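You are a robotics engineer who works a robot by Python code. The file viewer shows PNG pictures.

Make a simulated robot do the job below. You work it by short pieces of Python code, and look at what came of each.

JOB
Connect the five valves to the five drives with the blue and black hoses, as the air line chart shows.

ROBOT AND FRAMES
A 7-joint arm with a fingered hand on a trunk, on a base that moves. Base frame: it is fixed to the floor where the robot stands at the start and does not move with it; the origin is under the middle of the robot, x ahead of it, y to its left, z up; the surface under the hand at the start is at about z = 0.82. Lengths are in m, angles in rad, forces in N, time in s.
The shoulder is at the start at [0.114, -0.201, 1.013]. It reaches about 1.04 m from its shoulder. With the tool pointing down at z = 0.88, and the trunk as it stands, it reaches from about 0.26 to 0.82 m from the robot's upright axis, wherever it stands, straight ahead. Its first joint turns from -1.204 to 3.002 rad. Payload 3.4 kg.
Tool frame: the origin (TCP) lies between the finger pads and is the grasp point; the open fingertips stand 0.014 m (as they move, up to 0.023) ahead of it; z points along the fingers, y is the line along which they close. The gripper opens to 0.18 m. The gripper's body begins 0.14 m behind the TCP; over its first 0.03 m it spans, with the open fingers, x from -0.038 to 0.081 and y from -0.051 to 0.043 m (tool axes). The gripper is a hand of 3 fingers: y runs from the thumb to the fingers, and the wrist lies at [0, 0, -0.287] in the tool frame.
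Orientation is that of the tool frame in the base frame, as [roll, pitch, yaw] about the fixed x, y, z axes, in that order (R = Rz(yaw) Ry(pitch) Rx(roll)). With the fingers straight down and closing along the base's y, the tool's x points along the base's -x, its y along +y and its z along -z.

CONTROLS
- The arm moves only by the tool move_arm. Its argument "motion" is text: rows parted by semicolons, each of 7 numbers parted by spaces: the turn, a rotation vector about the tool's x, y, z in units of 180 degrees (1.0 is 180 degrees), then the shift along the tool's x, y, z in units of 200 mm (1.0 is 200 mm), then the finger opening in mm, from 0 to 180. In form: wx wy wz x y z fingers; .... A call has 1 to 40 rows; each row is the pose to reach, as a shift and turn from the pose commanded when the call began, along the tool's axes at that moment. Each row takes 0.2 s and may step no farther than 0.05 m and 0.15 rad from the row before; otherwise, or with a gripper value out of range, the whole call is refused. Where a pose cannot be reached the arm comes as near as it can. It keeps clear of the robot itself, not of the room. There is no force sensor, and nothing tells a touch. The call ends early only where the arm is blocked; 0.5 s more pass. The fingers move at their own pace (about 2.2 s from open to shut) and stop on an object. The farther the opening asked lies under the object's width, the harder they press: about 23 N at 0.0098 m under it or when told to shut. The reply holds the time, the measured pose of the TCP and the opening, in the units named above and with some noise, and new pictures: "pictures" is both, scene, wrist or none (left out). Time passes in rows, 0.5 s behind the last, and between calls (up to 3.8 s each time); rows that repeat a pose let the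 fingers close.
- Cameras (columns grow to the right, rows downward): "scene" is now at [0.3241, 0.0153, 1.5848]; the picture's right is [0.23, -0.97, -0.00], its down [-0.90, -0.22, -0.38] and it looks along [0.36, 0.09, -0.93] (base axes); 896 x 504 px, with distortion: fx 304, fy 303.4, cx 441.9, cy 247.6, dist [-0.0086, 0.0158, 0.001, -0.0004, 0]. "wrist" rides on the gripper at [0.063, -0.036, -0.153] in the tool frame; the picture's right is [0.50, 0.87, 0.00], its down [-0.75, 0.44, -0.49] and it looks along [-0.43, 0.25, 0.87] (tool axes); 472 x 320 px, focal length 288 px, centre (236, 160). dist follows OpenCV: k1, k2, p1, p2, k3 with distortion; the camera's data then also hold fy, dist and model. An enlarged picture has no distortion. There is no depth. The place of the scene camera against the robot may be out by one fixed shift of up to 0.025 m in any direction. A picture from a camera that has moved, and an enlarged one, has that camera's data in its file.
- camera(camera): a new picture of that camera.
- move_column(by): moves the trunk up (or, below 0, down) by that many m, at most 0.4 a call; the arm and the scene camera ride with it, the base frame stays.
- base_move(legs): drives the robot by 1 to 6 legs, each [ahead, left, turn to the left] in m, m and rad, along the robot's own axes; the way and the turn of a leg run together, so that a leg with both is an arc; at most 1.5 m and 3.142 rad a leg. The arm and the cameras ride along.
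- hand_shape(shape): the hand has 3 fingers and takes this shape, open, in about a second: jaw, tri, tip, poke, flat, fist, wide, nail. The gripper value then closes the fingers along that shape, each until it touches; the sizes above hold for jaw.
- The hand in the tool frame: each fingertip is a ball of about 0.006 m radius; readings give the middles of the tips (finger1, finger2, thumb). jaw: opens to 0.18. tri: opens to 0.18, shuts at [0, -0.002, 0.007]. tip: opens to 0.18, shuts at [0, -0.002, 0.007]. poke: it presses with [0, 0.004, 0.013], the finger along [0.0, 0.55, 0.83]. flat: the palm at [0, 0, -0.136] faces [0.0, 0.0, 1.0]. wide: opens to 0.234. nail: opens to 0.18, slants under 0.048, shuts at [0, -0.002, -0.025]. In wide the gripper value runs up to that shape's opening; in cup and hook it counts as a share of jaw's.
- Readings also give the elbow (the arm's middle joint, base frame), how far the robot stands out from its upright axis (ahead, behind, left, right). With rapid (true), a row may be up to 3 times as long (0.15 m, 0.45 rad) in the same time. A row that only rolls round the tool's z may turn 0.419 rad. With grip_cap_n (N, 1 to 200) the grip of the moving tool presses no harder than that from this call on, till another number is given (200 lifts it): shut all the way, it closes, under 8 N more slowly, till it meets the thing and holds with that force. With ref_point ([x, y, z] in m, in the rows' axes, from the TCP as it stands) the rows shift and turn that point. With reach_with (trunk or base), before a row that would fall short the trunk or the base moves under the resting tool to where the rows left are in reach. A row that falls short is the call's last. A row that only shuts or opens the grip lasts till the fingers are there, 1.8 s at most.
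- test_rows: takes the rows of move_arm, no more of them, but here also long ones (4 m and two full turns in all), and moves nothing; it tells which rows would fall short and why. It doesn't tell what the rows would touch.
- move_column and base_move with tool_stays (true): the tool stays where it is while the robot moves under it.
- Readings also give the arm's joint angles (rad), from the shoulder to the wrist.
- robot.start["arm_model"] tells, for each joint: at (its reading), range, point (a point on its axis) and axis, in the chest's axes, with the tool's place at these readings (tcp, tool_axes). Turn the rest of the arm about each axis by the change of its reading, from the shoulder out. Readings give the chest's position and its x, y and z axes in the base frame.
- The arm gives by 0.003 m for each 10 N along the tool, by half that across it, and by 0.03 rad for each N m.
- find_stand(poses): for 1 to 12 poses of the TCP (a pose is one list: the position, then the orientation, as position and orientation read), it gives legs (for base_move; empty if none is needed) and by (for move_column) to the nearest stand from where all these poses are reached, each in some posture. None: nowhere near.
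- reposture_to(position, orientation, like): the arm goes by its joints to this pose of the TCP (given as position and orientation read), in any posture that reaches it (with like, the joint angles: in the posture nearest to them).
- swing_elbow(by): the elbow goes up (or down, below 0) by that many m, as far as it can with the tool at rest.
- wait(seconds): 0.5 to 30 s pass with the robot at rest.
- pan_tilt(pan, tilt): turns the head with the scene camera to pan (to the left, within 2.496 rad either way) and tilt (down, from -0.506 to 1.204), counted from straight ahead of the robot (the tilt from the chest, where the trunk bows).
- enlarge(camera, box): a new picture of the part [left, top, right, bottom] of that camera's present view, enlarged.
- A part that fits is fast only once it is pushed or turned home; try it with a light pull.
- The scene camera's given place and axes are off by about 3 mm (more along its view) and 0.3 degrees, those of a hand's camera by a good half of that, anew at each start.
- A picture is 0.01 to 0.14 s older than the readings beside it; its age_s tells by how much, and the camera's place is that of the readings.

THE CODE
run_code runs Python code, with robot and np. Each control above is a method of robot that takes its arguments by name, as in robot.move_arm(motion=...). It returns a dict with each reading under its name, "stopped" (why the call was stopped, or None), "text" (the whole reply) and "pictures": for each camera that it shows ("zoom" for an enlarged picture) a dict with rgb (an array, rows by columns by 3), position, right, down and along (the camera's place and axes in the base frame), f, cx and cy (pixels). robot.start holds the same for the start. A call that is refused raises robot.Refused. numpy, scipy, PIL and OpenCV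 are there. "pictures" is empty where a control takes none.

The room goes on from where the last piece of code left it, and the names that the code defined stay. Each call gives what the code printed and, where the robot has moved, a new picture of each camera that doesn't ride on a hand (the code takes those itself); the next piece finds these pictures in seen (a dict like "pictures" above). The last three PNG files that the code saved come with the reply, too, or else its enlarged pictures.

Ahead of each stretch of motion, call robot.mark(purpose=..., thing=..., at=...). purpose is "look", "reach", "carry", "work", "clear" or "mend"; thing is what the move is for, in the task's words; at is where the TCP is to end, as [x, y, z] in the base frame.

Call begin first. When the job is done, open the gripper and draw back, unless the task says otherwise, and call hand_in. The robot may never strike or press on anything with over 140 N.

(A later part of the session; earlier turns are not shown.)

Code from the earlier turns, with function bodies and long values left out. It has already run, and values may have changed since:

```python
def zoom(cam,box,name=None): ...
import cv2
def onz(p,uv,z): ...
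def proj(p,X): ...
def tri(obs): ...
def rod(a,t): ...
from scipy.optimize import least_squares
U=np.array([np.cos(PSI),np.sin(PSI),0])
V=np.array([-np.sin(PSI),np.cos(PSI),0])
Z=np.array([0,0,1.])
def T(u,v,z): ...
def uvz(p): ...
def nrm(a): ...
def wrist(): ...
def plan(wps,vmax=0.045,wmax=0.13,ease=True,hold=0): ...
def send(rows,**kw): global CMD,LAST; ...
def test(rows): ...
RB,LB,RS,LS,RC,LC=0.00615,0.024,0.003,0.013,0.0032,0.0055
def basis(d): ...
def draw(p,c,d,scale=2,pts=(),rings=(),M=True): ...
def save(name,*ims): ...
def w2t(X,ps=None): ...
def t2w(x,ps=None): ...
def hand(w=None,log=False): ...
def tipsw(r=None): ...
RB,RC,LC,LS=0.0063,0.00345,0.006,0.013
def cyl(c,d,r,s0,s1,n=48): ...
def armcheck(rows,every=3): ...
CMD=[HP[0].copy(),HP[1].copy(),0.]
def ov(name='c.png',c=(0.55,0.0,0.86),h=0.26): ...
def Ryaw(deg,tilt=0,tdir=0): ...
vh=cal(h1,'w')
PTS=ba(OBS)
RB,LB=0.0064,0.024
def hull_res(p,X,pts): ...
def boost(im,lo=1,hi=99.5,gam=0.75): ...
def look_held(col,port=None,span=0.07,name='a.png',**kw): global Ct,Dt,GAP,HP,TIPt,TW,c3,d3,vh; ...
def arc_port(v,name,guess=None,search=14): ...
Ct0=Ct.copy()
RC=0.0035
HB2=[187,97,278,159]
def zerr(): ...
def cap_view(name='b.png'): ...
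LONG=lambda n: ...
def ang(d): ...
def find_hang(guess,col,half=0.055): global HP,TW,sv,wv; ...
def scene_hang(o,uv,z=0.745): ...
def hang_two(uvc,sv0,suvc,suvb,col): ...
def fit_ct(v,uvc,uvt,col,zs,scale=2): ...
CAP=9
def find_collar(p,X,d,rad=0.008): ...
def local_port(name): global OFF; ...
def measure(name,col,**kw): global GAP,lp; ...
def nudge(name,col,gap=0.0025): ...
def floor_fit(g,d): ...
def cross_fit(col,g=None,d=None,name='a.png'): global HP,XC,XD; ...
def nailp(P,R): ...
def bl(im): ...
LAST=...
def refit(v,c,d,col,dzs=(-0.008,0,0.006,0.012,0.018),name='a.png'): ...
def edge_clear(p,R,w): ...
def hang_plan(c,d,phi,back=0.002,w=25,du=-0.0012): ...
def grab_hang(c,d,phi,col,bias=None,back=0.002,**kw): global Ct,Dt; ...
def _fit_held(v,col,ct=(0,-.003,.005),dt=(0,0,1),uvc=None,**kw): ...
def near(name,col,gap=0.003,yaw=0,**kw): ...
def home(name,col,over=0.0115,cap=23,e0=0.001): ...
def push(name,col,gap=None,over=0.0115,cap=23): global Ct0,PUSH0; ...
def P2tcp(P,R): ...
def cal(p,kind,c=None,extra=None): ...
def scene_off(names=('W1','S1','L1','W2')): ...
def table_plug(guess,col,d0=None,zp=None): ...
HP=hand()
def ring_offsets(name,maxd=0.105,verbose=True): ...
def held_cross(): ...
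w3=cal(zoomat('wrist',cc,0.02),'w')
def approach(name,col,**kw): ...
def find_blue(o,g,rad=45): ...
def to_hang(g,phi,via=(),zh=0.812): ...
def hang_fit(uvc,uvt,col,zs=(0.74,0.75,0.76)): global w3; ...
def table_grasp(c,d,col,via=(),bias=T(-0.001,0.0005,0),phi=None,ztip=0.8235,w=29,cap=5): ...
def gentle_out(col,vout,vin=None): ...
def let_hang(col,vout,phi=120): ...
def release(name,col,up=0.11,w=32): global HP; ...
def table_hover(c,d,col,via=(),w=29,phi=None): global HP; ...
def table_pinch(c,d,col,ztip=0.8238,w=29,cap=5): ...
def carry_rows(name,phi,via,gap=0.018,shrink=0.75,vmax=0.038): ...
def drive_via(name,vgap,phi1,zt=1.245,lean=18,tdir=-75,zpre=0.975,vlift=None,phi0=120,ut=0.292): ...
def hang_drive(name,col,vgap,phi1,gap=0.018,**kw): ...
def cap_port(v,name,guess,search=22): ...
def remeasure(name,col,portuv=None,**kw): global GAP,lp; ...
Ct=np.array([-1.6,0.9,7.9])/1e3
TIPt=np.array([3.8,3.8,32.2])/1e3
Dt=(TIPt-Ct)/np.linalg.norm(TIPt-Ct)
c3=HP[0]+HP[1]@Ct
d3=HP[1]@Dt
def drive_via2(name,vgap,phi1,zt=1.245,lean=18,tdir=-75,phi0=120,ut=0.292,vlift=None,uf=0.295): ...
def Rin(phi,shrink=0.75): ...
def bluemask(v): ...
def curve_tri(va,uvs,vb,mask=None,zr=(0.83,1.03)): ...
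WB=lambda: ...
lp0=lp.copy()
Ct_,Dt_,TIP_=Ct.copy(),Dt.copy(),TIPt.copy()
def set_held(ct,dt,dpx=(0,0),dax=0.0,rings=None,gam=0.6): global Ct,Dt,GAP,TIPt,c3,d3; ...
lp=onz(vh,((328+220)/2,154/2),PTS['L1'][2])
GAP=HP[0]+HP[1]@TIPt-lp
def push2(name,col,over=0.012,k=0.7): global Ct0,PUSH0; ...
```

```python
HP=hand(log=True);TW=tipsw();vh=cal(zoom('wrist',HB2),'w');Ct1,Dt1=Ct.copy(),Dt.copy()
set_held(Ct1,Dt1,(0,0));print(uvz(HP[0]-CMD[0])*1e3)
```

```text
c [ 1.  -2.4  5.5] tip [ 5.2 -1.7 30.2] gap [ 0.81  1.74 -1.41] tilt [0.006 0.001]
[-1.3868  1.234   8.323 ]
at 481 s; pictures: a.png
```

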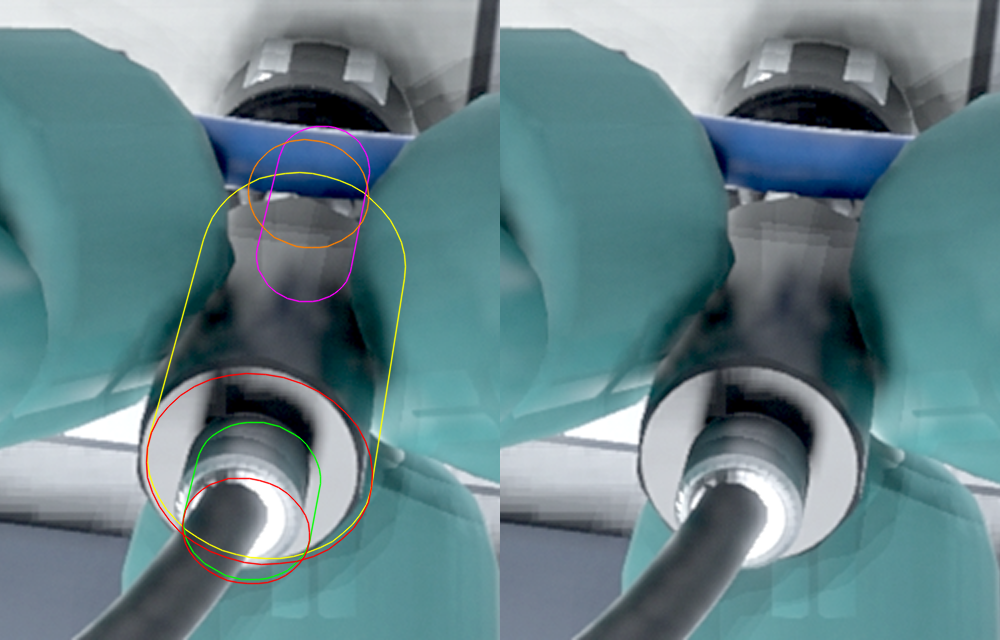

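```python
def manual_held(face,collar,front=(),tip=(),side=(),port=None,name=None,ctr_w=0.0006,d0=None):
    """points in the 2x half picture: centre of back face, centre of collar top, points on the body's outline, points on the stem's outline"""
    global lp
    f=lambda p:np.array([(p[0]+220+.5)/2-.5,(p[1]+.5)/2-.5]);c0=HP[0]+HP[1]@Ct;dd0=HP[1]@(Dt if d0 is None else d0);a,b=basis(dd0)
    ctr=t2w(np.mean(LAST['fingertips'],0)+[0.0004,-0.0005,0],HP)
    def res(x):
        c=c0+x[:3];d=nrm(dd0+x[3]*a+x[4]*b);out=list((proj(vh,c-LB/2*d)-f(face))/0.8)+list((proj(vh,c-(LB/2+LC)*d)-f(collar))/1.0)
        if len(front): out+=list(hull_res(vh,cyl(c,d,RB,-LB/2,LB/2),np.array([f(p) for p in front]))/0.8)
        if len(tip): out+=list(hull_res(vh,cyl(c,d,RS,LB/2,LB/2+LS),np.array([f(p) for p in tip]))/0.8)
        out+=list(np.cross(ctr-c,d)/ctr_w)+[(x[:3]@dd0)/0.002]+list(x[3:]/0.2)
        return np.array(out)
    r=least_squares(res,np.zeros(5),x_scale=[.001]*3+[.05]*2);c=c0+r.x[:3];d=nrm(dd0+r.x[3]*a+r.x[4]*b);print('res',np.round(r.fun,1))
    if port is not None: lp=onz(vh,f(port),PTS[name][2])
    set_held(w2t(c,HP),HP[1].T@d)
manual_held((252,457),(239,512),front=[(292,196),(250,205),(340,207),(140,440),(372,420)],port=(306,187),name='L1')
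```

```text
res [-0.5  1.4 -0.4 -1.5 -0.1 -0.6  0.3  0.5 -1.  -0.1  1.  -0.1  0.5  0.4  0.4]
c [-0.2 -2.3  6.9] tip [ 1.6 -0.2 31.7] gap [ 0.69 -2.79 -2.36] tilt [ 0.012 -0.106]
at 481 s; pictures: a.png
```

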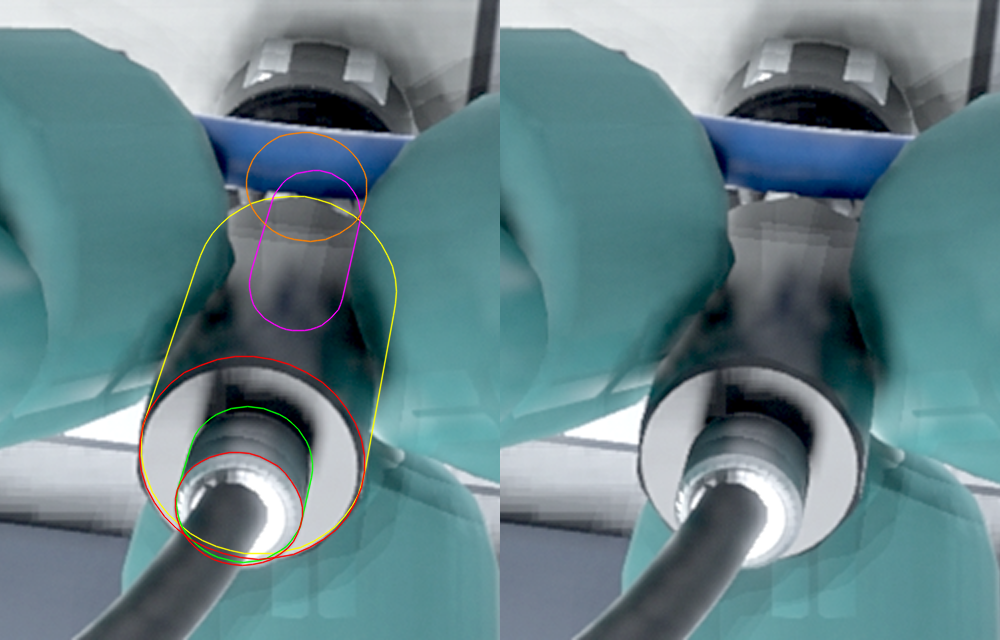

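```python
robot.mark(purpose='mend',thing='black hose into LIFT 1',at=[float(x) for x in PUSH0+0.002*Z])
R_=rod(U,np.radians(3.0))
print(uvz(R_@(HP[1]@Dt)))
Rn=R_@CMD[1];tipc=PUSH0+CMD[1]@TIPt;pn=tipc+T(-0.0005,0.0011,0.002)-Rn@TIPt
send([(PUSH0-0.001*Z,CMD[1],0),(pn,Rn,0)],grip_cap_n=12)
HP=hand(log=True);TW=tipsw();vh=cal(zoom('wrist',HB2),'w');set_held(Ct,Dt)
```

```text
[ 0.0123 -0.0536 -0.9985]
t 481.9 uvz [ 0.4876 -0.1536  0.9016] err mm [-1.4  1.1  0.7] rot [-0.005  0.001  0.002] w 0.0121 q [0.972, 0.946, -1.426, 1.913, 1.155, -1.494, 1.422] tips [[0.0065, 0.0061, 0.0056], [-0.0072, 0.0037, 0.0059], [-0.0002, -0.013, 0.0071]]
c [-0.2 -2.3  6.9] tip [ 1.6 -0.2 31.7] gap [-0.13 -3.15  0.77] tilt [ 0.009 -0.053]
at 482 s; pictures: scene, a.png
```

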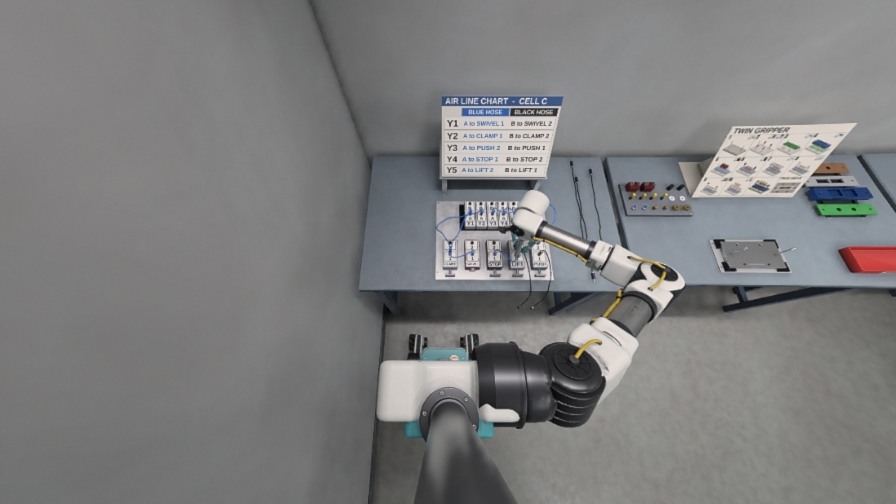

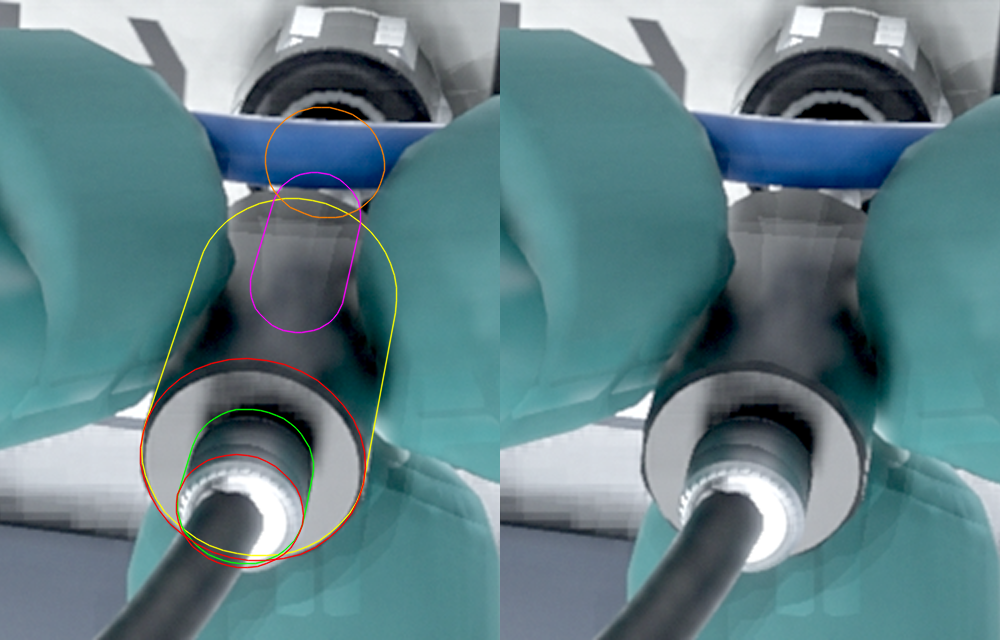

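```python
def manual_held(face,collar,front=(),tip=(),port=None,name=None,ctr_w=0.001,cz=None,czw=0.0005):
    global lp
    f=lambda p:np.array([(p[0]+220+.5)/2-.5,(p[1]+.5)/2-.5]);c0=HP[0]+HP[1]@Ct;dd0=HP[1]@Dt;a,b=basis(dd0);cz=Ct[2] if cz is None else cz
    ctr=t2w(np.mean(LAST['fingertips'],0)+[0.0004,-0.0005,0],HP)
    def res(x):
        c=c0+x[:3];d=nrm(dd0+x[3]*a+x[4]*b);out=list((proj(vh,c-LB/2*d)-f(face))/0.8)+list((proj(vh,c-(LB/2+LC)*d)-f(collar))/1.2)
        if len(front): out+=list(hull_res(vh,cyl(c,d,RB,-LB/2,LB/2),np.array([f(p) for p in front]))/0.8)
        if len(tip): out+=list(hull_res(vh,cyl(c,d,RS,LB/2,LB/2+LS),np.array([f(p) for p in tip]))/0.8)
        out+=list(np.cross(ctr-c,d)/ctr_w)+[(w2t(c,HP)[2]-cz)/czw]+list(x[3:]/0.2)
        return np.array(out)
    r=least_squares(res,np.zeros(5),x_scale=[.001]*3+[.05]*2);c=c0+r.x[:3];d=nrm(dd0+r.x[3]*a+r.x[4]*b);print('res',np.round(r.fun,1))
    if port is not None: lp=onz(vh,f(port),PTS[name][2])
    set_held(w2t(c,HP),HP[1].T@d)
la=arc_port(vh,'L1',onz(vh,((335+220)/2,148/2),0.87),search=5);print(proj(vh,la)*2+.5-[220,0])
manual_held((254,461),(242,516),front=[(297,189),(255,198),(345,200),(142,450),(372,440)],port=proj(vh,la)*2+.5-[220,0],name='L1',cz=0.0053)
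```

```text
arc L1 [-0.17 -0.05  0.  ] q 29
[332.8451 148.9399]
res [-0.3  0.5 -0.9 -0.7  0.  -0.7  0.5  0.2 -1.2  0.8  0.7 -0.   0.5 -0.1 -0.1]
c [ 0.6 -2.5  5.5] tip [ 3.1 -0.6 30.3] gap [-0.27 -2.62  1.97] tilt [ 0.014 -0.029]
at 482 s; pictures: a.png
```

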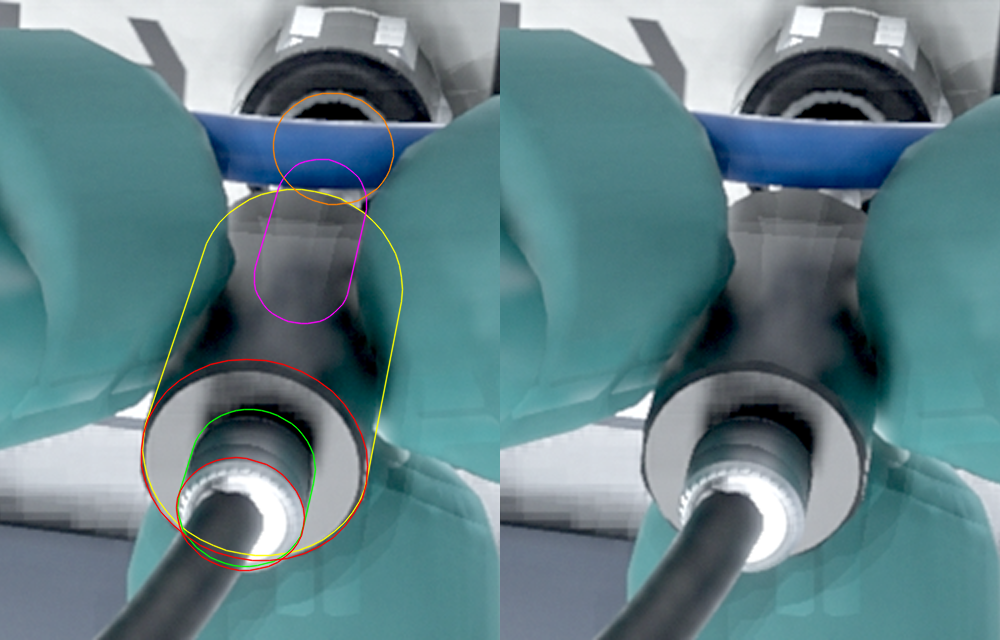

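```python
send([(CMD[0]+T(0.0003,0.0025,0.0002),CMD[1],0)])
HP=hand(log=True);TW=tipsw();vh=cal(zoom('wrist',HB2),'w');set_held(Ct,Dt)
```

```text
t 483.4 uvz [ 0.4879 -0.1515  0.904 ] err mm [-1.4  0.7  2.9] rot [-0.005  0.001  0.002] w 0.0121 q [0.974, 0.941, -1.424, 1.911, 1.155, -1.499, 1.426] tips [[0.0065, 0.0061, 0.0056], [-0.0072, 0.0037, 0.0059], [-0.0002, -0.013, 0.0071]]
c [ 0.6 -2.5  5.5] tip [ 3.1 -0.6 30.3] gap [0.26 0.57 2.56] tilt [ 0.014 -0.028]
at 484 s; pictures: scene, a.png
```

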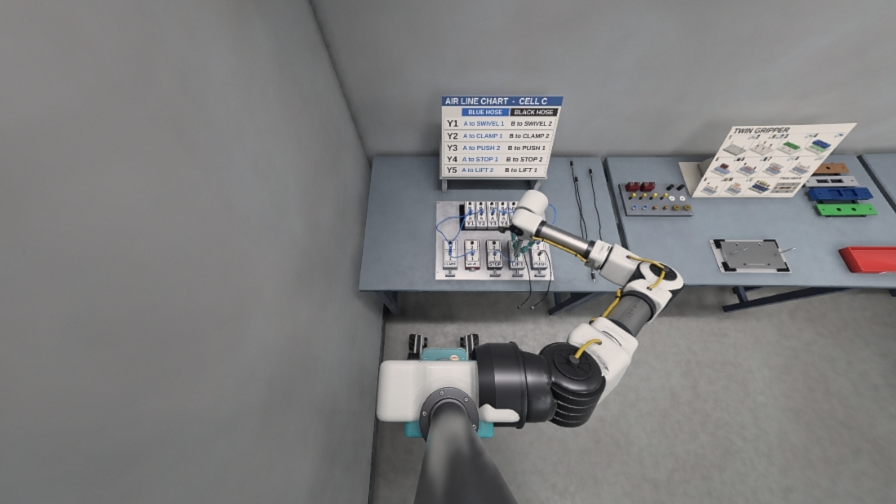

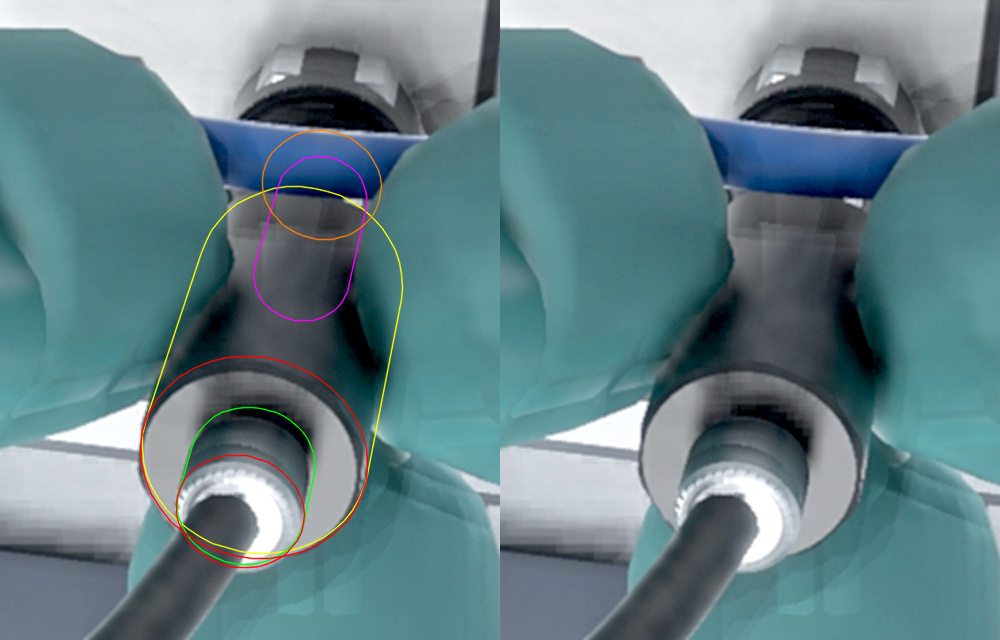

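```python
GAP=T(0.0003,0.0003,0.00256);push2('L1','black')
```

```text
t 486.1 uvz [ 0.4885 -0.1518  0.8942] err mm [-0.5  0.7  3.6] rot [-0.006  0.001 -0.   ] w 0.0118 q [0.963, 0.934, -1.428, 1.892, 1.147, -1.485, 1.419] tips [[0.0034, 0.0062, 0.0065], [-0.0063, 0.0046, 0.0055], [-0.0003, -0.014, 0.0058]]
  blocked by mm 2.3
t 487.2 uvz [ 0.4876 -0.1532  0.8842] err mm [-1.3 -0.8 10.6] rot [-0.009 -0.001  0.   ] w 0.012 q [0.948, 0.92, -1.433, 1.868, 1.129, -1.47, 1.412] tips [[-0.0034, 0.0076, 0.003], [-0.0071, 0.0021, 0.0058], [0.0001, -0.0111, 0.0052]]
  push mm 8.3 hand travel past entry 16.7
at 487 s; pictures: scene, b.png, a.png
```

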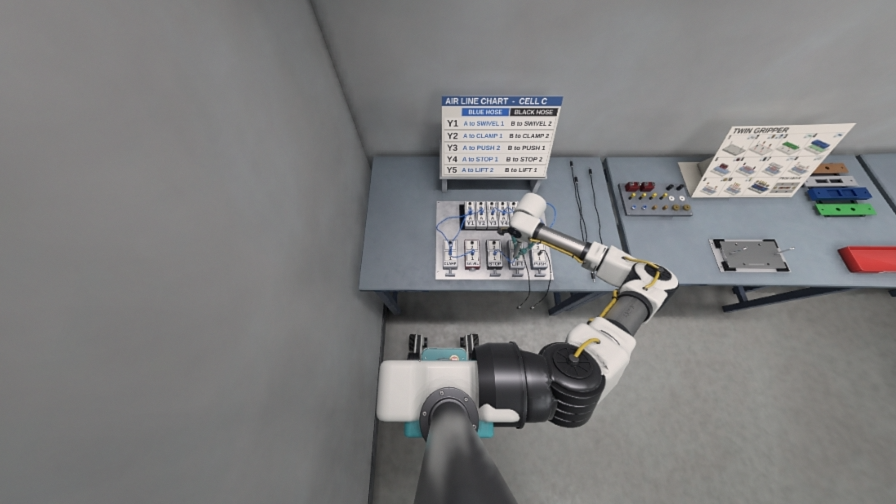

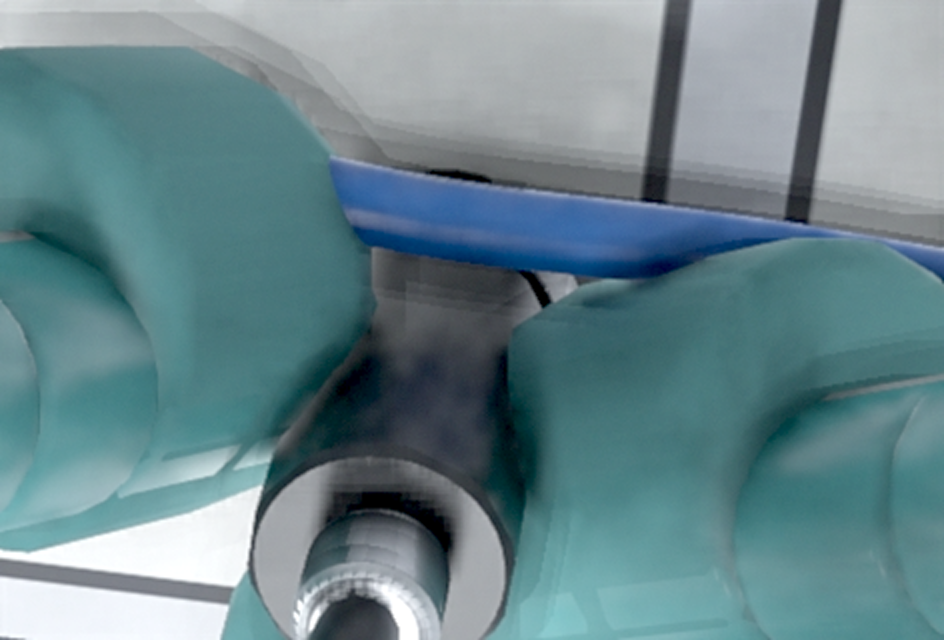

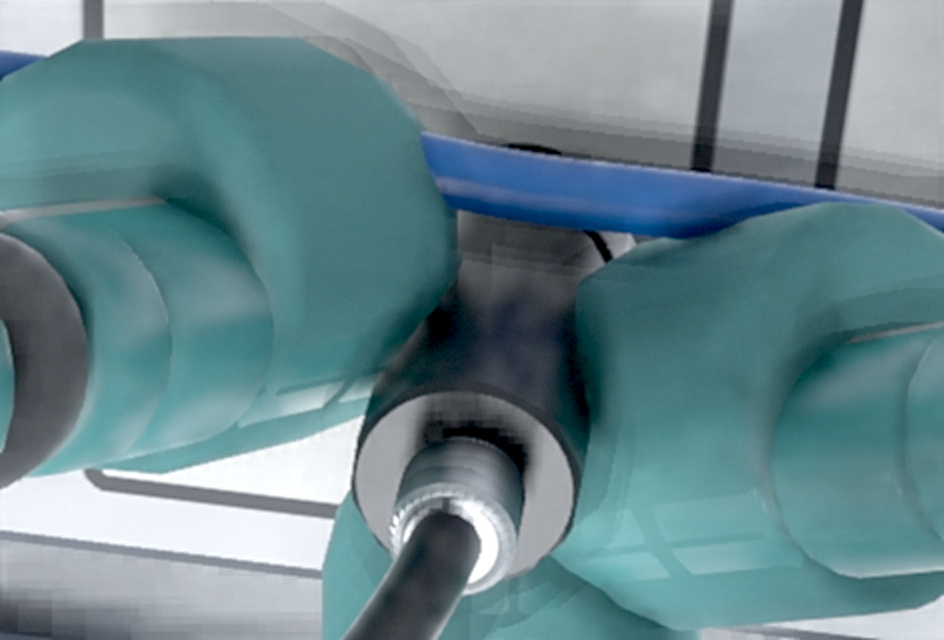

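```python
release('L1','black');o=ov('b.png',(0.45,-0.15,0.8),0.22)
```

```text
t 489.1 uvz [ 0.4876 -0.1504  0.9853] err mm [-1.6  2.   1.7] rot [-0.004 -0.    -0.   ] w 0.0317 q [1.066, 0.991, -1.349, 2.026, 1.271, -1.632, 1.456] tips [[0.0192, 0.0115, 0.0069], [-0.019, 0.0112, 0.0071], [0.0008, -0.0227, 0.0076]]
at 489 s; pictures: scene, a.png, b.png
```

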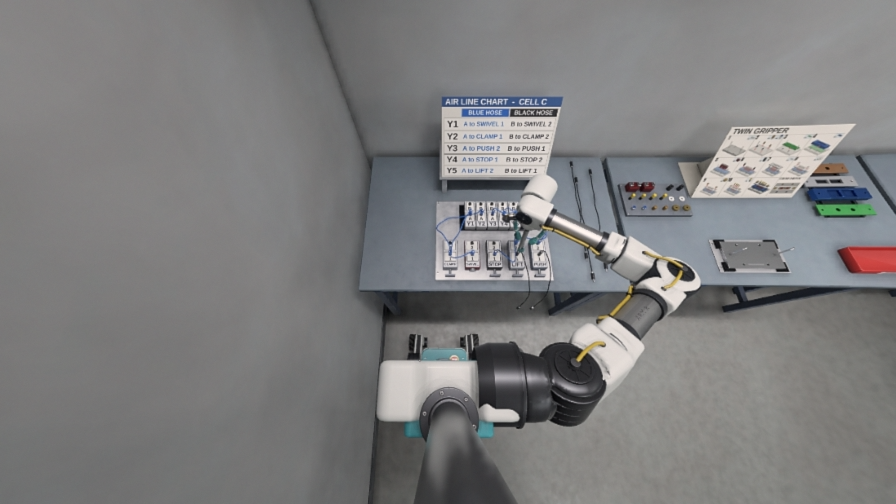

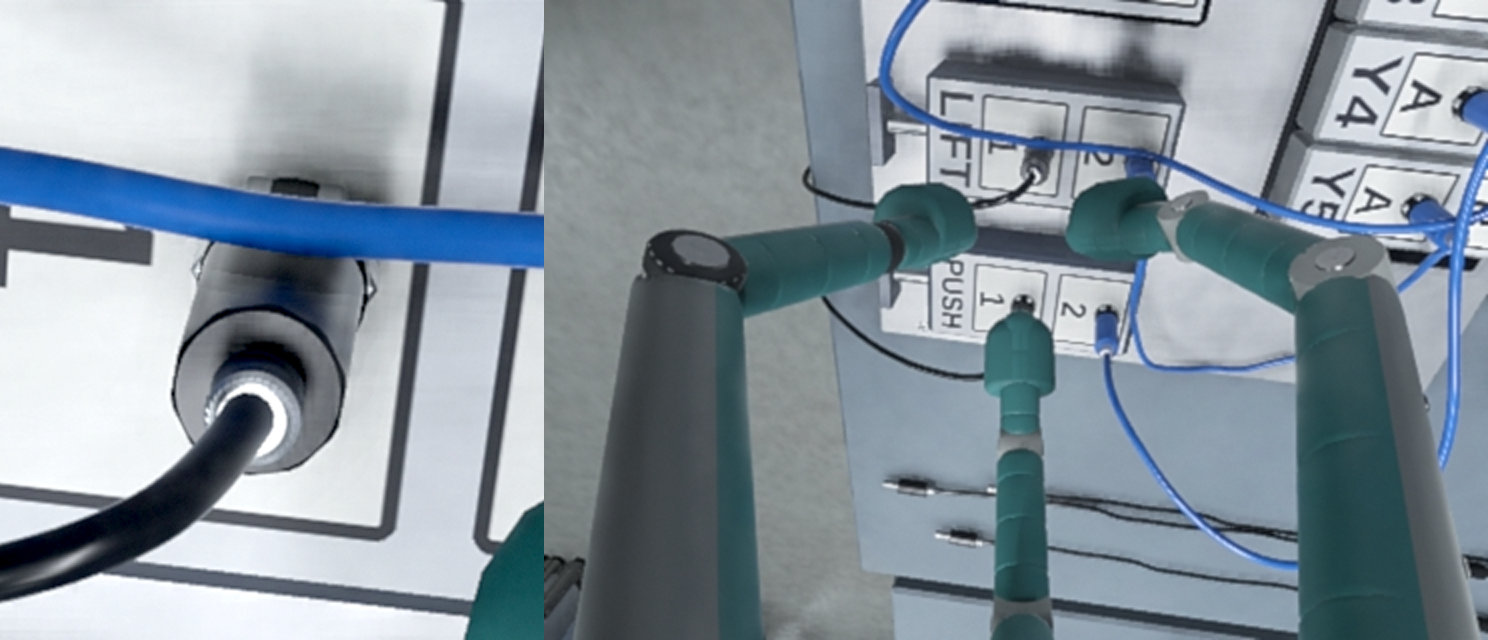

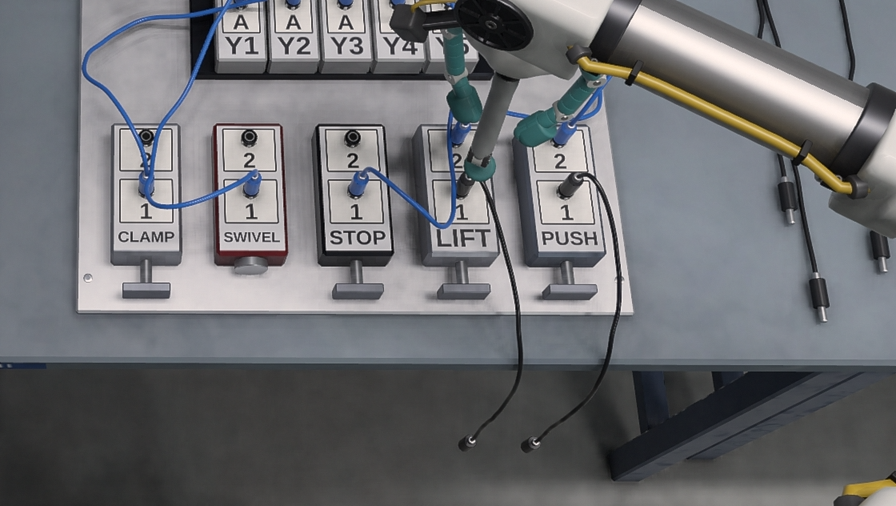

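```python
print([ (j['range']) for j in robot.start['arm_model']['joints']] if 'joints' in robot.start['arm_model'] else robot.start['arm_model'])
def deep_clear(p,R,w):
    th=np.linspace(0,6.2832,24,endpoint=False);B=np.array([[0.056*np.cos(a),0.056*np.sin(a),-s] for s in np.arange(0.14,0.35,0.01) for a in th])@R.T+p
    du=np.maximum(0.3435-B@U,0);dz=np.maximum(np.maximum(B[:,2]-0.82,0.785-B[:,2]),0)
    return min(edge_clear(p,R,w),np.hypot(du,dz).min())
Xc=onz(o,(474,440),0.588);print(uvz(Xc));g=Xc-0.018*Z
def deep_rows(g,phi=120,via=(),tilt=-19,stand=0.055,w=38):
    R=Ryaw(phi,tilt);hv=g-(stand+0.007)*R[:,2]-0.002*U;v=g@V
    return plan(list(via)+[(T(0.296,v,0.80),Ryaw(phi-(8 if phi>60 else 0),-12),w),(T(0.298,v,0.70),Ryaw(phi,-17),w),(hv,R,w)],vmax=0.045)
rows=deep_rows(g,via=[(T(0.41,-0.165,0.995),Ryaw(22,4),34),(T(0.322,-0.195,0.925),Ryaw(75,-2),38)])
t=test(rows);print([round(deep_clear(*x)*1e3) for x in rows]);armcheck(rows,2)
```

```text
{'at': [2.51554, -0.32882, -0.95208, 1.36694, 2.12023, -2.00905, 0.43633], 'range': [[-1.15192, 2.96706], [-0.40143, 2.56563], [-2.56563, 2.56563], [0.03491, 2.51327], [-2.86234, 2.86234], [-2.00713, 2.00713], [-3.00197, 3.00197]], 'point': [[0.0155, -0.1258, -0.0004], [0.0155, -0.2007, -0.0004], [0.0791, -0.1634, 0.0884], [0.2076, -0.0517, 0.2996], [0.1721, 0.0468, 0.3545], [0.1082, 0.273, 0.4408], [0.126, 0.273, 0.3888]], 'axis': [[-0.0001, -1.0, 0.0002], [0.8129, -0.0002, -0.5824], [0.5512, 0.3231, 0.7693], [-0.5532, -0.5487, 0.6268], [-0.5001, 0.8205, 0.2769], [0.8571, 0.4232, 0.2938], [0.3244, -0.0003, -0.9459]], 'slides': [False, False, False, False, False, False, False], 'tcp': [0.2014, 0.2729, 0.1692], 'tool_axes': [[-0.9459, -0.0007, -0.3244], [-0.0005, 1.0, -0.0005], [0.3244, -0.0003, -0.9459]]}
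[ 0.3293 -0.2129  0.588 ]
24 rows: every row is in reach
fingertips at the last pose, as now bent (base frame): [[0.31, -0.177, 0.617], [0.339, -0.155, 0.628], [0.345, -0.193, 0.627]]
[150, 154, 157, 159, 160, 160, 160, 158, 152, 143, 133, 120, 107, 93, 78, 59, 39, 23, 17, 17, 24, 34, 31, 30]
   0 tcp [ 0.48 -0.15  0.99] wrist [ 0.51 -0.13  1.27] elbow [ 0.24 -0.38  1.31] [ 1.1  1.  -1.4  2.   1.3 -1.6  1.4] 0.0 0.41
   2 tcp [ 0.46 -0.16  0.99] wrist [ 0.48 -0.14  1.28] elbow [ 0.22 -0.4   1.33] [ 1.1  1.1 -1.4  2.1  1.3 -1.5  1.2] 0.0 0.38
   4 tcp [ 0.43 -0.16  0.99] wrist [ 0.45 -0.15  1.28] elbow [ 0.2  -0.41  1.34] [ 1.2  1.2 -1.5  2.2  1.3 -1.5  0.9] 0.0 0.3
   6 tcp [ 0.41 -0.17  0.99] wrist [ 0.43 -0.17  1.28] elbow [ 0.18 -0.43  1.35] [ 1.2  1.2 -1.5  2.3  1.3 -1.4  0.7] 0.0 0.23
   8 tcp [ 0.38 -0.17  0.99] wrist [ 0.39 -0.17  1.27] elbow [ 0.15 -0.44  1.36] [ 1.1  1.3 -1.6  2.4  1.2 -1.4  0.4] 0.0 0.14
   10 tcp [ 0.35 -0.18  0.97] wrist [ 0.36 -0.18  1.25] elbow [ 0.13 -0.44  1.36] [ 1.1  1.4 -1.6  2.4  1.1 -1.3  0.2] 0.0 0.08
   12 tcp [ 0.33 -0.19  0.94] wrist [ 0.33 -0.19  1.23] elbow [ 0.11 -0.45  1.36] [ 1.   1.4 -1.7  2.4  0.9 -1.2 -0. ] 0.0 0.07
   14 tcp [ 0.32 -0.2   0.91] wrist [ 0.3 -0.2  1.2] elbow [ 0.09 -0.45  1.36] [ 0.9  1.5 -1.7  2.4  0.8 -1.1 -0.2] 0.0 0.08
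   16 tcp [ 0.3  -0.21  0.87] wrist [ 0.26 -0.2   1.15] elbow [ 0.09 -0.45  1.35] [ 0.8  1.4 -1.8  2.4  0.5 -1.  -0.4] 0.0 0.15
   18 tcp [ 0.3  -0.21  0.81] wrist [ 0.24 -0.21  1.09] elbow [ 0.09 -0.45  1.33] [ 0.6  1.4 -1.9  2.2  0.2 -0.8 -0.5] 0.0 0.3
   20 tcp [ 0.3  -0.21  0.72] wrist [ 0.22 -0.21  1.  ] elbow [ 0.1  -0.42  1.27] [ 0.5  1.2 -1.8  1.9 -0.1 -0.7 -0.4] 0.0 0.59
   22 tcp [ 0.3  -0.21  0.64] wrist [ 0.21 -0.21  0.92] elbow [ 0.11 -0.39  1.21] [ 0.4  1.1 -1.8  1.6 -0.2 -0.6 -0.2] 0.0 0.8
   23 tcp [ 0.31 -0.21  0.63] wrist [ 0.21 -0.21  0.9 ] elbow [ 0.11 -0.39  1.2 ] [ 0.3  1.  -1.7  1.6 -0.3 -0.6 -0.2] 0.0 0.82
at 489 s; pictures: scene
```

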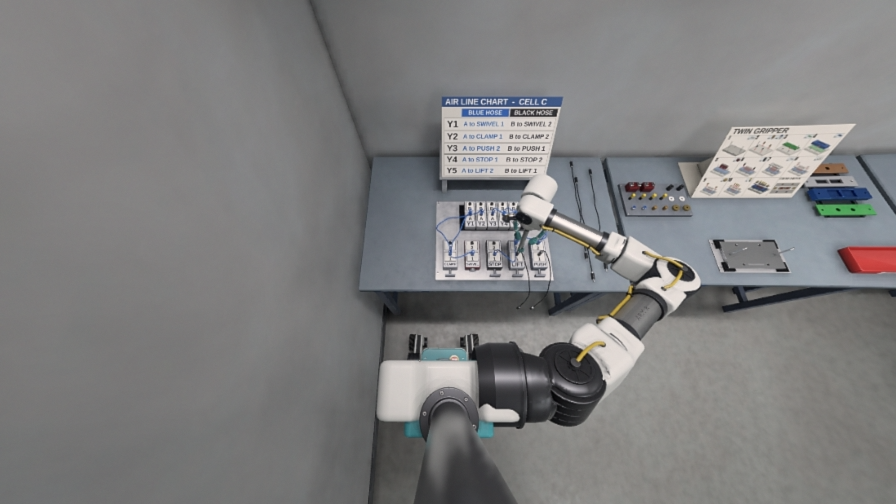

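```python
def deep_rows(g,phi=120,via=(),tilt=-19,stand=0.055,w=36):
    R=Ryaw(phi,tilt);hv=g-(stand+0.007)*R[:,2]-0.002*U;v=g@V
    return plan(list(via)+[(T(0.289,v,0.80),Ryaw(phi-(8 if phi>60 else 0),-12),w),(T(0.291,v,0.70),Ryaw(phi,-17),w),(hv,R,w)],vmax=0.045)
rows=deep_rows(g,via=[(T(0.41,-0.165,0.995),Ryaw(22,4),34),(T(0.318,-0.195,0.925),Ryaw(75,-2),36)])
if 'every row' in test(rows):
    robot.mark(purpose='reach',thing='black hose, free end (from LIFT 1)',at=[float(x) for x in g])
    send(rows);find_hang(g,'black',half=0.04)
```

```text
24 rows: every row is in reach
fingertips at the last pose, as now bent (base frame): [[0.31, -0.177, 0.617], [0.339, -0.155, 0.628], [0.345, -0.193, 0.627]]
t 494.7 uvz [ 0.304  -0.214   0.6309] err mm [-3.  -1.5  2.3] rot [-0.003  0.002  0.   ] w 0.0356 q [0.353, 1.031, -1.761, 1.573, -0.264, -0.572, -0.197] tips [[0.021, 0.0121, 0.0067], [-0.0209, 0.0122, 0.0067], [0.0006, -0.0252, 0.0077]]
at 495 s; pictures: scene, a.png
```

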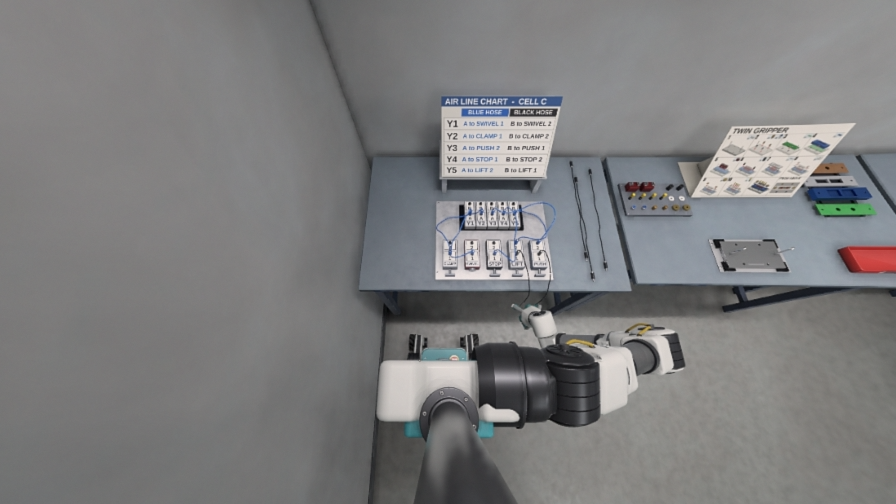

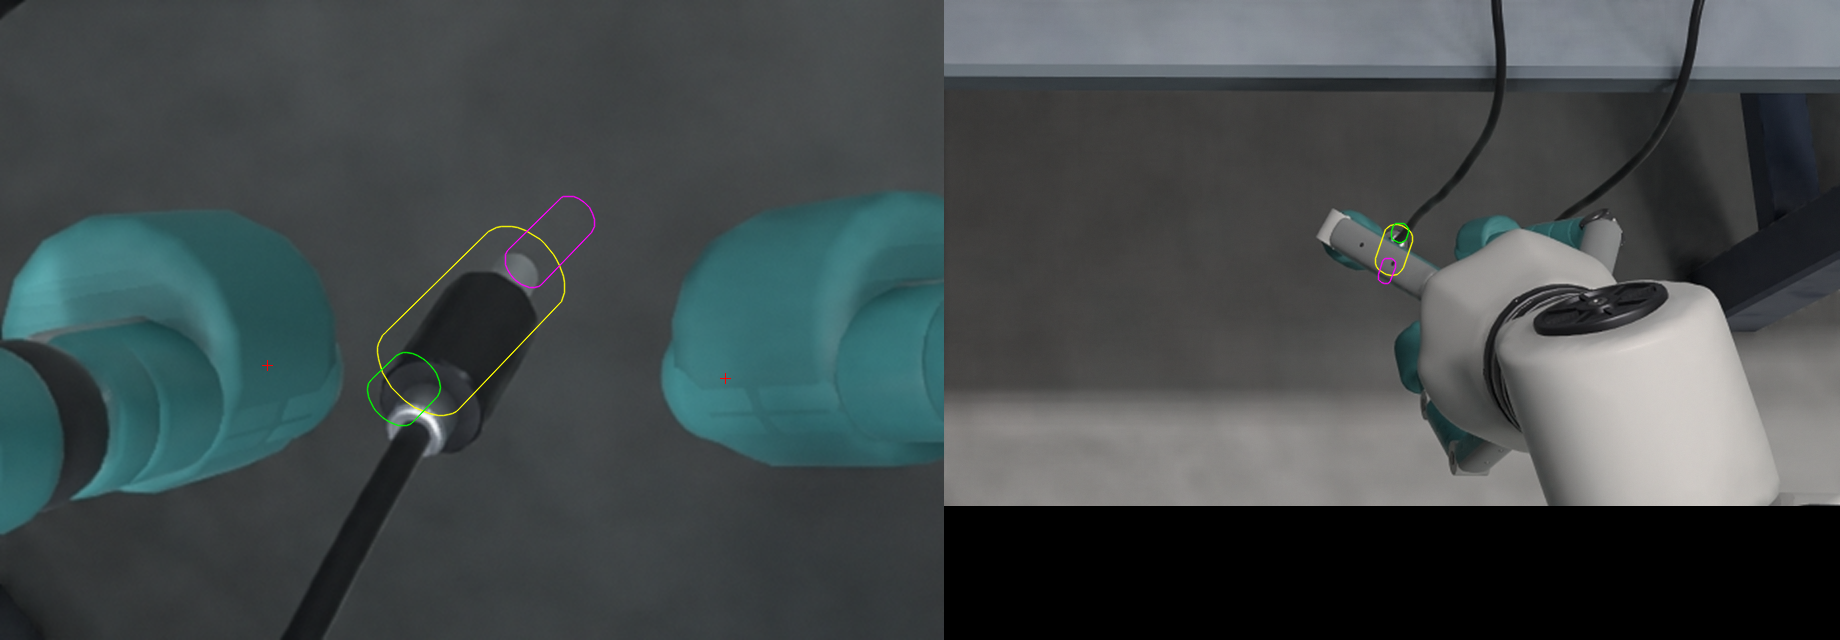

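```python
cc,dd=hang_fit((416,432),(518,270),'black',zs=(0.555,0.565,0.575))
X,e=tri([(w3,proj(w3,cc-0.018*dd)),(o,(474,440))]);print(uvz(X),e,uvz(cc-0.018*dd))
```

```text
170 [ 0.3296 -0.2111  0.5772] [ 0.006   0.0214 -0.9998]
169 [ 0.3294 -0.2112  0.5775] [ 0.007   0.022  -0.9997]
167 [ 0.3295 -0.2112  0.5773] [ 0.0061  0.0215 -0.9998]
277 [ 0.3288 -0.2115  0.5785] [ 0.0101  0.0244 -0.9997]
271 [ 0.3288 -0.2115  0.5786] [ 0.0108  0.0246 -0.9996]
271 [ 0.3287 -0.2115  0.5786] [ 0.0108  0.0247 -0.9996]
272 [ 0.3287 -0.2115  0.5786] [ 0.0107  0.0247 -0.9996]
[ 0.3283 -0.2114  0.5959] [0.0007260096370108752, 0.0007260096370110128] [ 0.3286 -0.2119  0.5965]
at 495 s; pictures: a.png
```

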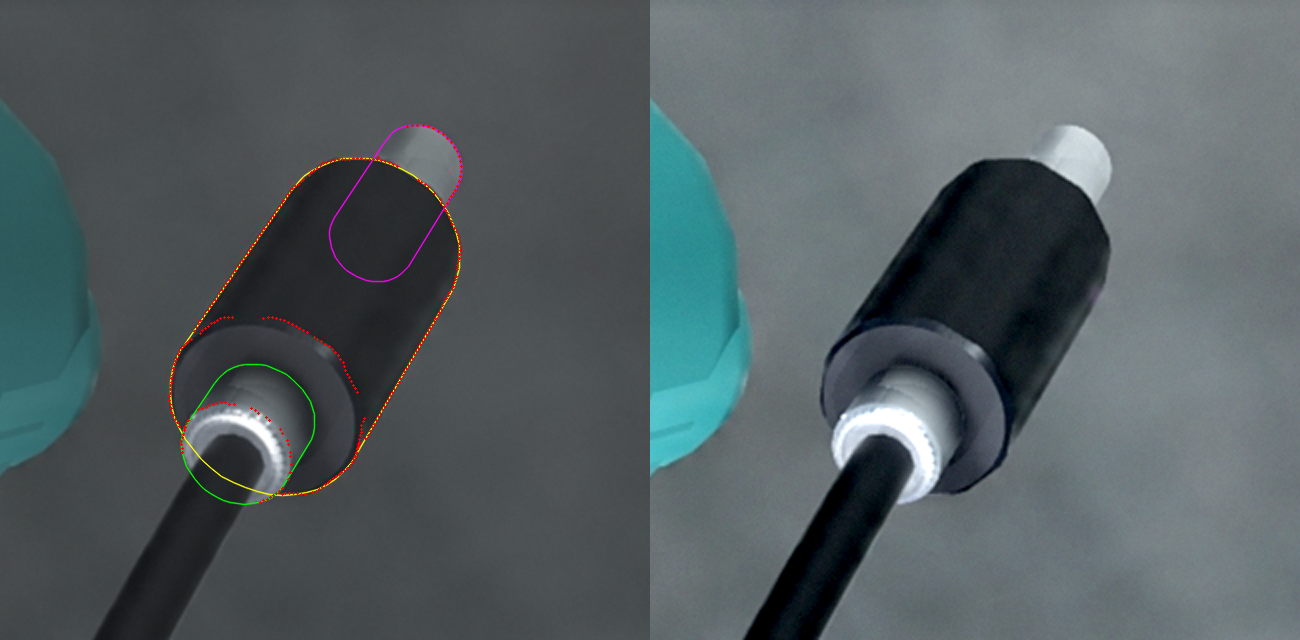

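```python
def grab_deep(c,d,phi,col,tilt=-19,back=0.002,du=-0.0012):
    global Ct,Dt
    R=Ryaw(phi,tilt);p=c-back*d+du*U-R@np.array([0,0,.007]);bias=0.5*(HP[0]+np.array(LAST['position']))-CMD[0];print('bias',np.round(uvz(bias)*1e3,1));p=p-bias*0.8
    rows=plan([(p-0.018*R[:,2]+0.002*U,R,30),(p,R,25)],vmax=0.022);cl=[round(deep_clear(x[0]+bias*.8,x[1],x[2])*1e3) for x in rows];print('clear',cl)
    rows+=[(p,R,22),(p,R,0),(p,R,0)]
    if min(cl)<3 or 'every row' not in test(rows): return None
    r=send(rows,grip_cap_n=CAP);Ct,Dt=np.array([0,-.001,.007]),nrm(0.6*(R.T@d)+[0,0,.4]);look_held(col,span=0.12);return r
print(CAP);r=grab_deep(cc,dd,120,'black')
```

```text
9
bias [-3.  -1.   2.5]
clear [27, 24, 25, 26]
7 rows: every row is in reach
fingertips at the last pose, as now bent (base frame): [[0.329, -0.173, 0.573], [0.36, -0.148, 0.585], [0.366, -0.191, 0.584]]
t 497.2 uvz [ 0.3253 -0.2111  0.5884] err mm [-2.3 -0.6  3.3] rot [-0.003  0.002  0.   ] w 0.0082 q [0.339, 0.916, -1.733, 1.372, -0.26, -0.485, -0.187] tips [[0.0072, 0.0062, 0.0071], [-0.0088, 0.007, 0.0071], [0.0003, -0.0089, 0.0071]]
  front 23 stem 22 score 163 tip before stem [ 4.   3.3 34.7]
  tool c [-0.   1.2 10.2] d [0.1624 0.0885 0.9827] theta 10.7 tip [ 4.   3.4 34.8] dist to fingers [ 9.3 10.2  9.8] axial [-1.5 -4.  -3.9]
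at 497 s; pictures: scene, a.png
```

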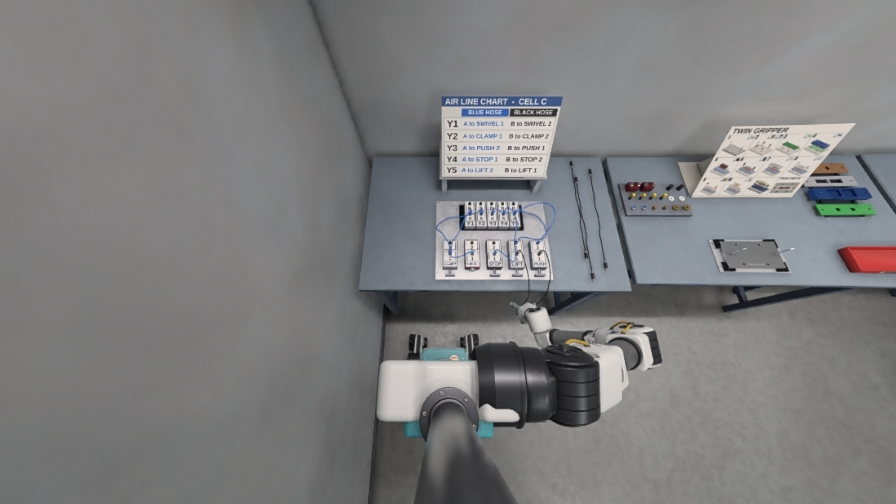

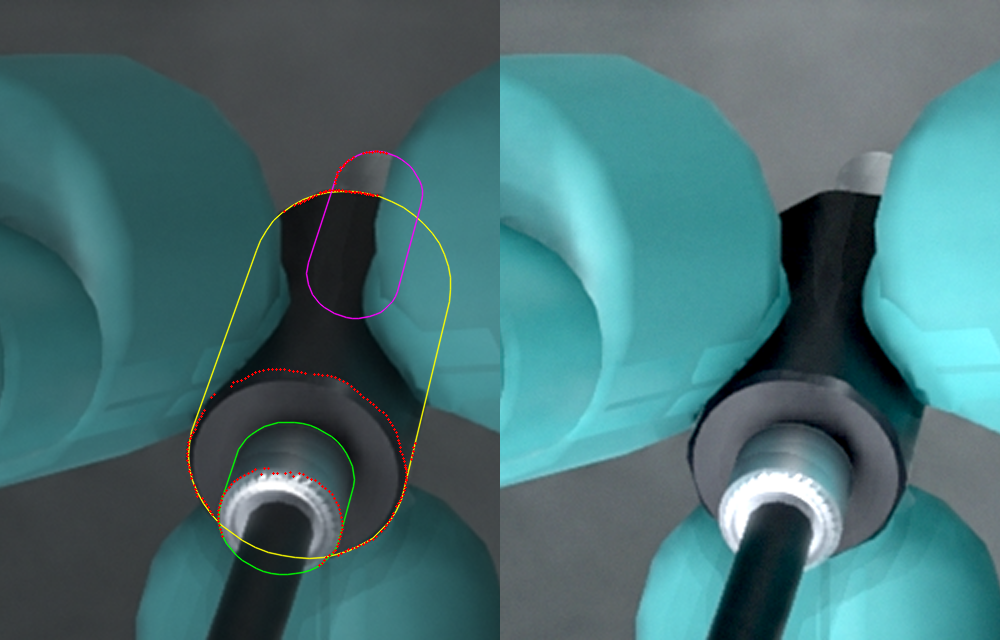

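```python
def rise_rows(phi1=105,end=None):
    v=CMD[0]@V;z=CMD[0][2]
    return [(T(0.305,v,z+0.06),Ryaw(120,-19),0),(T(0.288,v,0.78),Ryaw(120,-13),0),(T(0.295,v,0.92),Ryaw(0.5*(120+phi1)+4,-2),0)]
rows=plan(rise_rows()+[(T(0.345,-0.195,1.07),Ryaw(92,10),0)],vmax=0.036);print([round(deep_clear(x[0],x[1],12)*1e3) for x in rows])
if 'every row' in test(rows):
    robot.mark(purpose='carry',thing='black hose to valve Y5 port B',at=[float(x) for x in PTS['Y5B']+0.03*Z])
    send(rows);look_held('black',name='c.png');save('a.png',cv2.resize(wrist()['rgb'],None,fx=2,fy=2,interpolation=cv2.INTER_CUBIC));o=ov('b.png',(0.5,-0.17,0.9),0.25)
```

```text
[26, 28, 33, 35, 35, 35, 34, 42, 57, 83, 113, 142, 172, 202, 224, 235]
16 rows: every row is in reach
fingertips at the last pose, as now bent (base frame): [[0.354, -0.146, 1.067], [0.371, -0.144, 1.064], [0.364, -0.16, 1.065]]
t 503.5 uvz [ 0.3433 -0.192   1.0716] err mm [-2.1  2.8  1.6] rot [-0.005 -0.     0.002] w 0.0087 q [0.3, 1.098, -0.3, 2.435, 1.442, -2.032, -0.585] tips [[0.0071, 0.0033, 0.0052], [-0.0108, 0.006, 0.0071], [0.0003, -0.0089, 0.0071]]
  front 17 stem 18 score 106 tip before stem [ 3.4  3.3 33.3]
  tool c [-0.9  0.9  9. ] d [0.1667 0.0947 0.9814] theta 11.1 tip [ 3.3  3.2 33.5] dist to fingers [ 8.9 10.9  9.7] axial [-2.1 -3.  -2.6]
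at 503 s; pictures: scene, c.png, a.png, b.png
```

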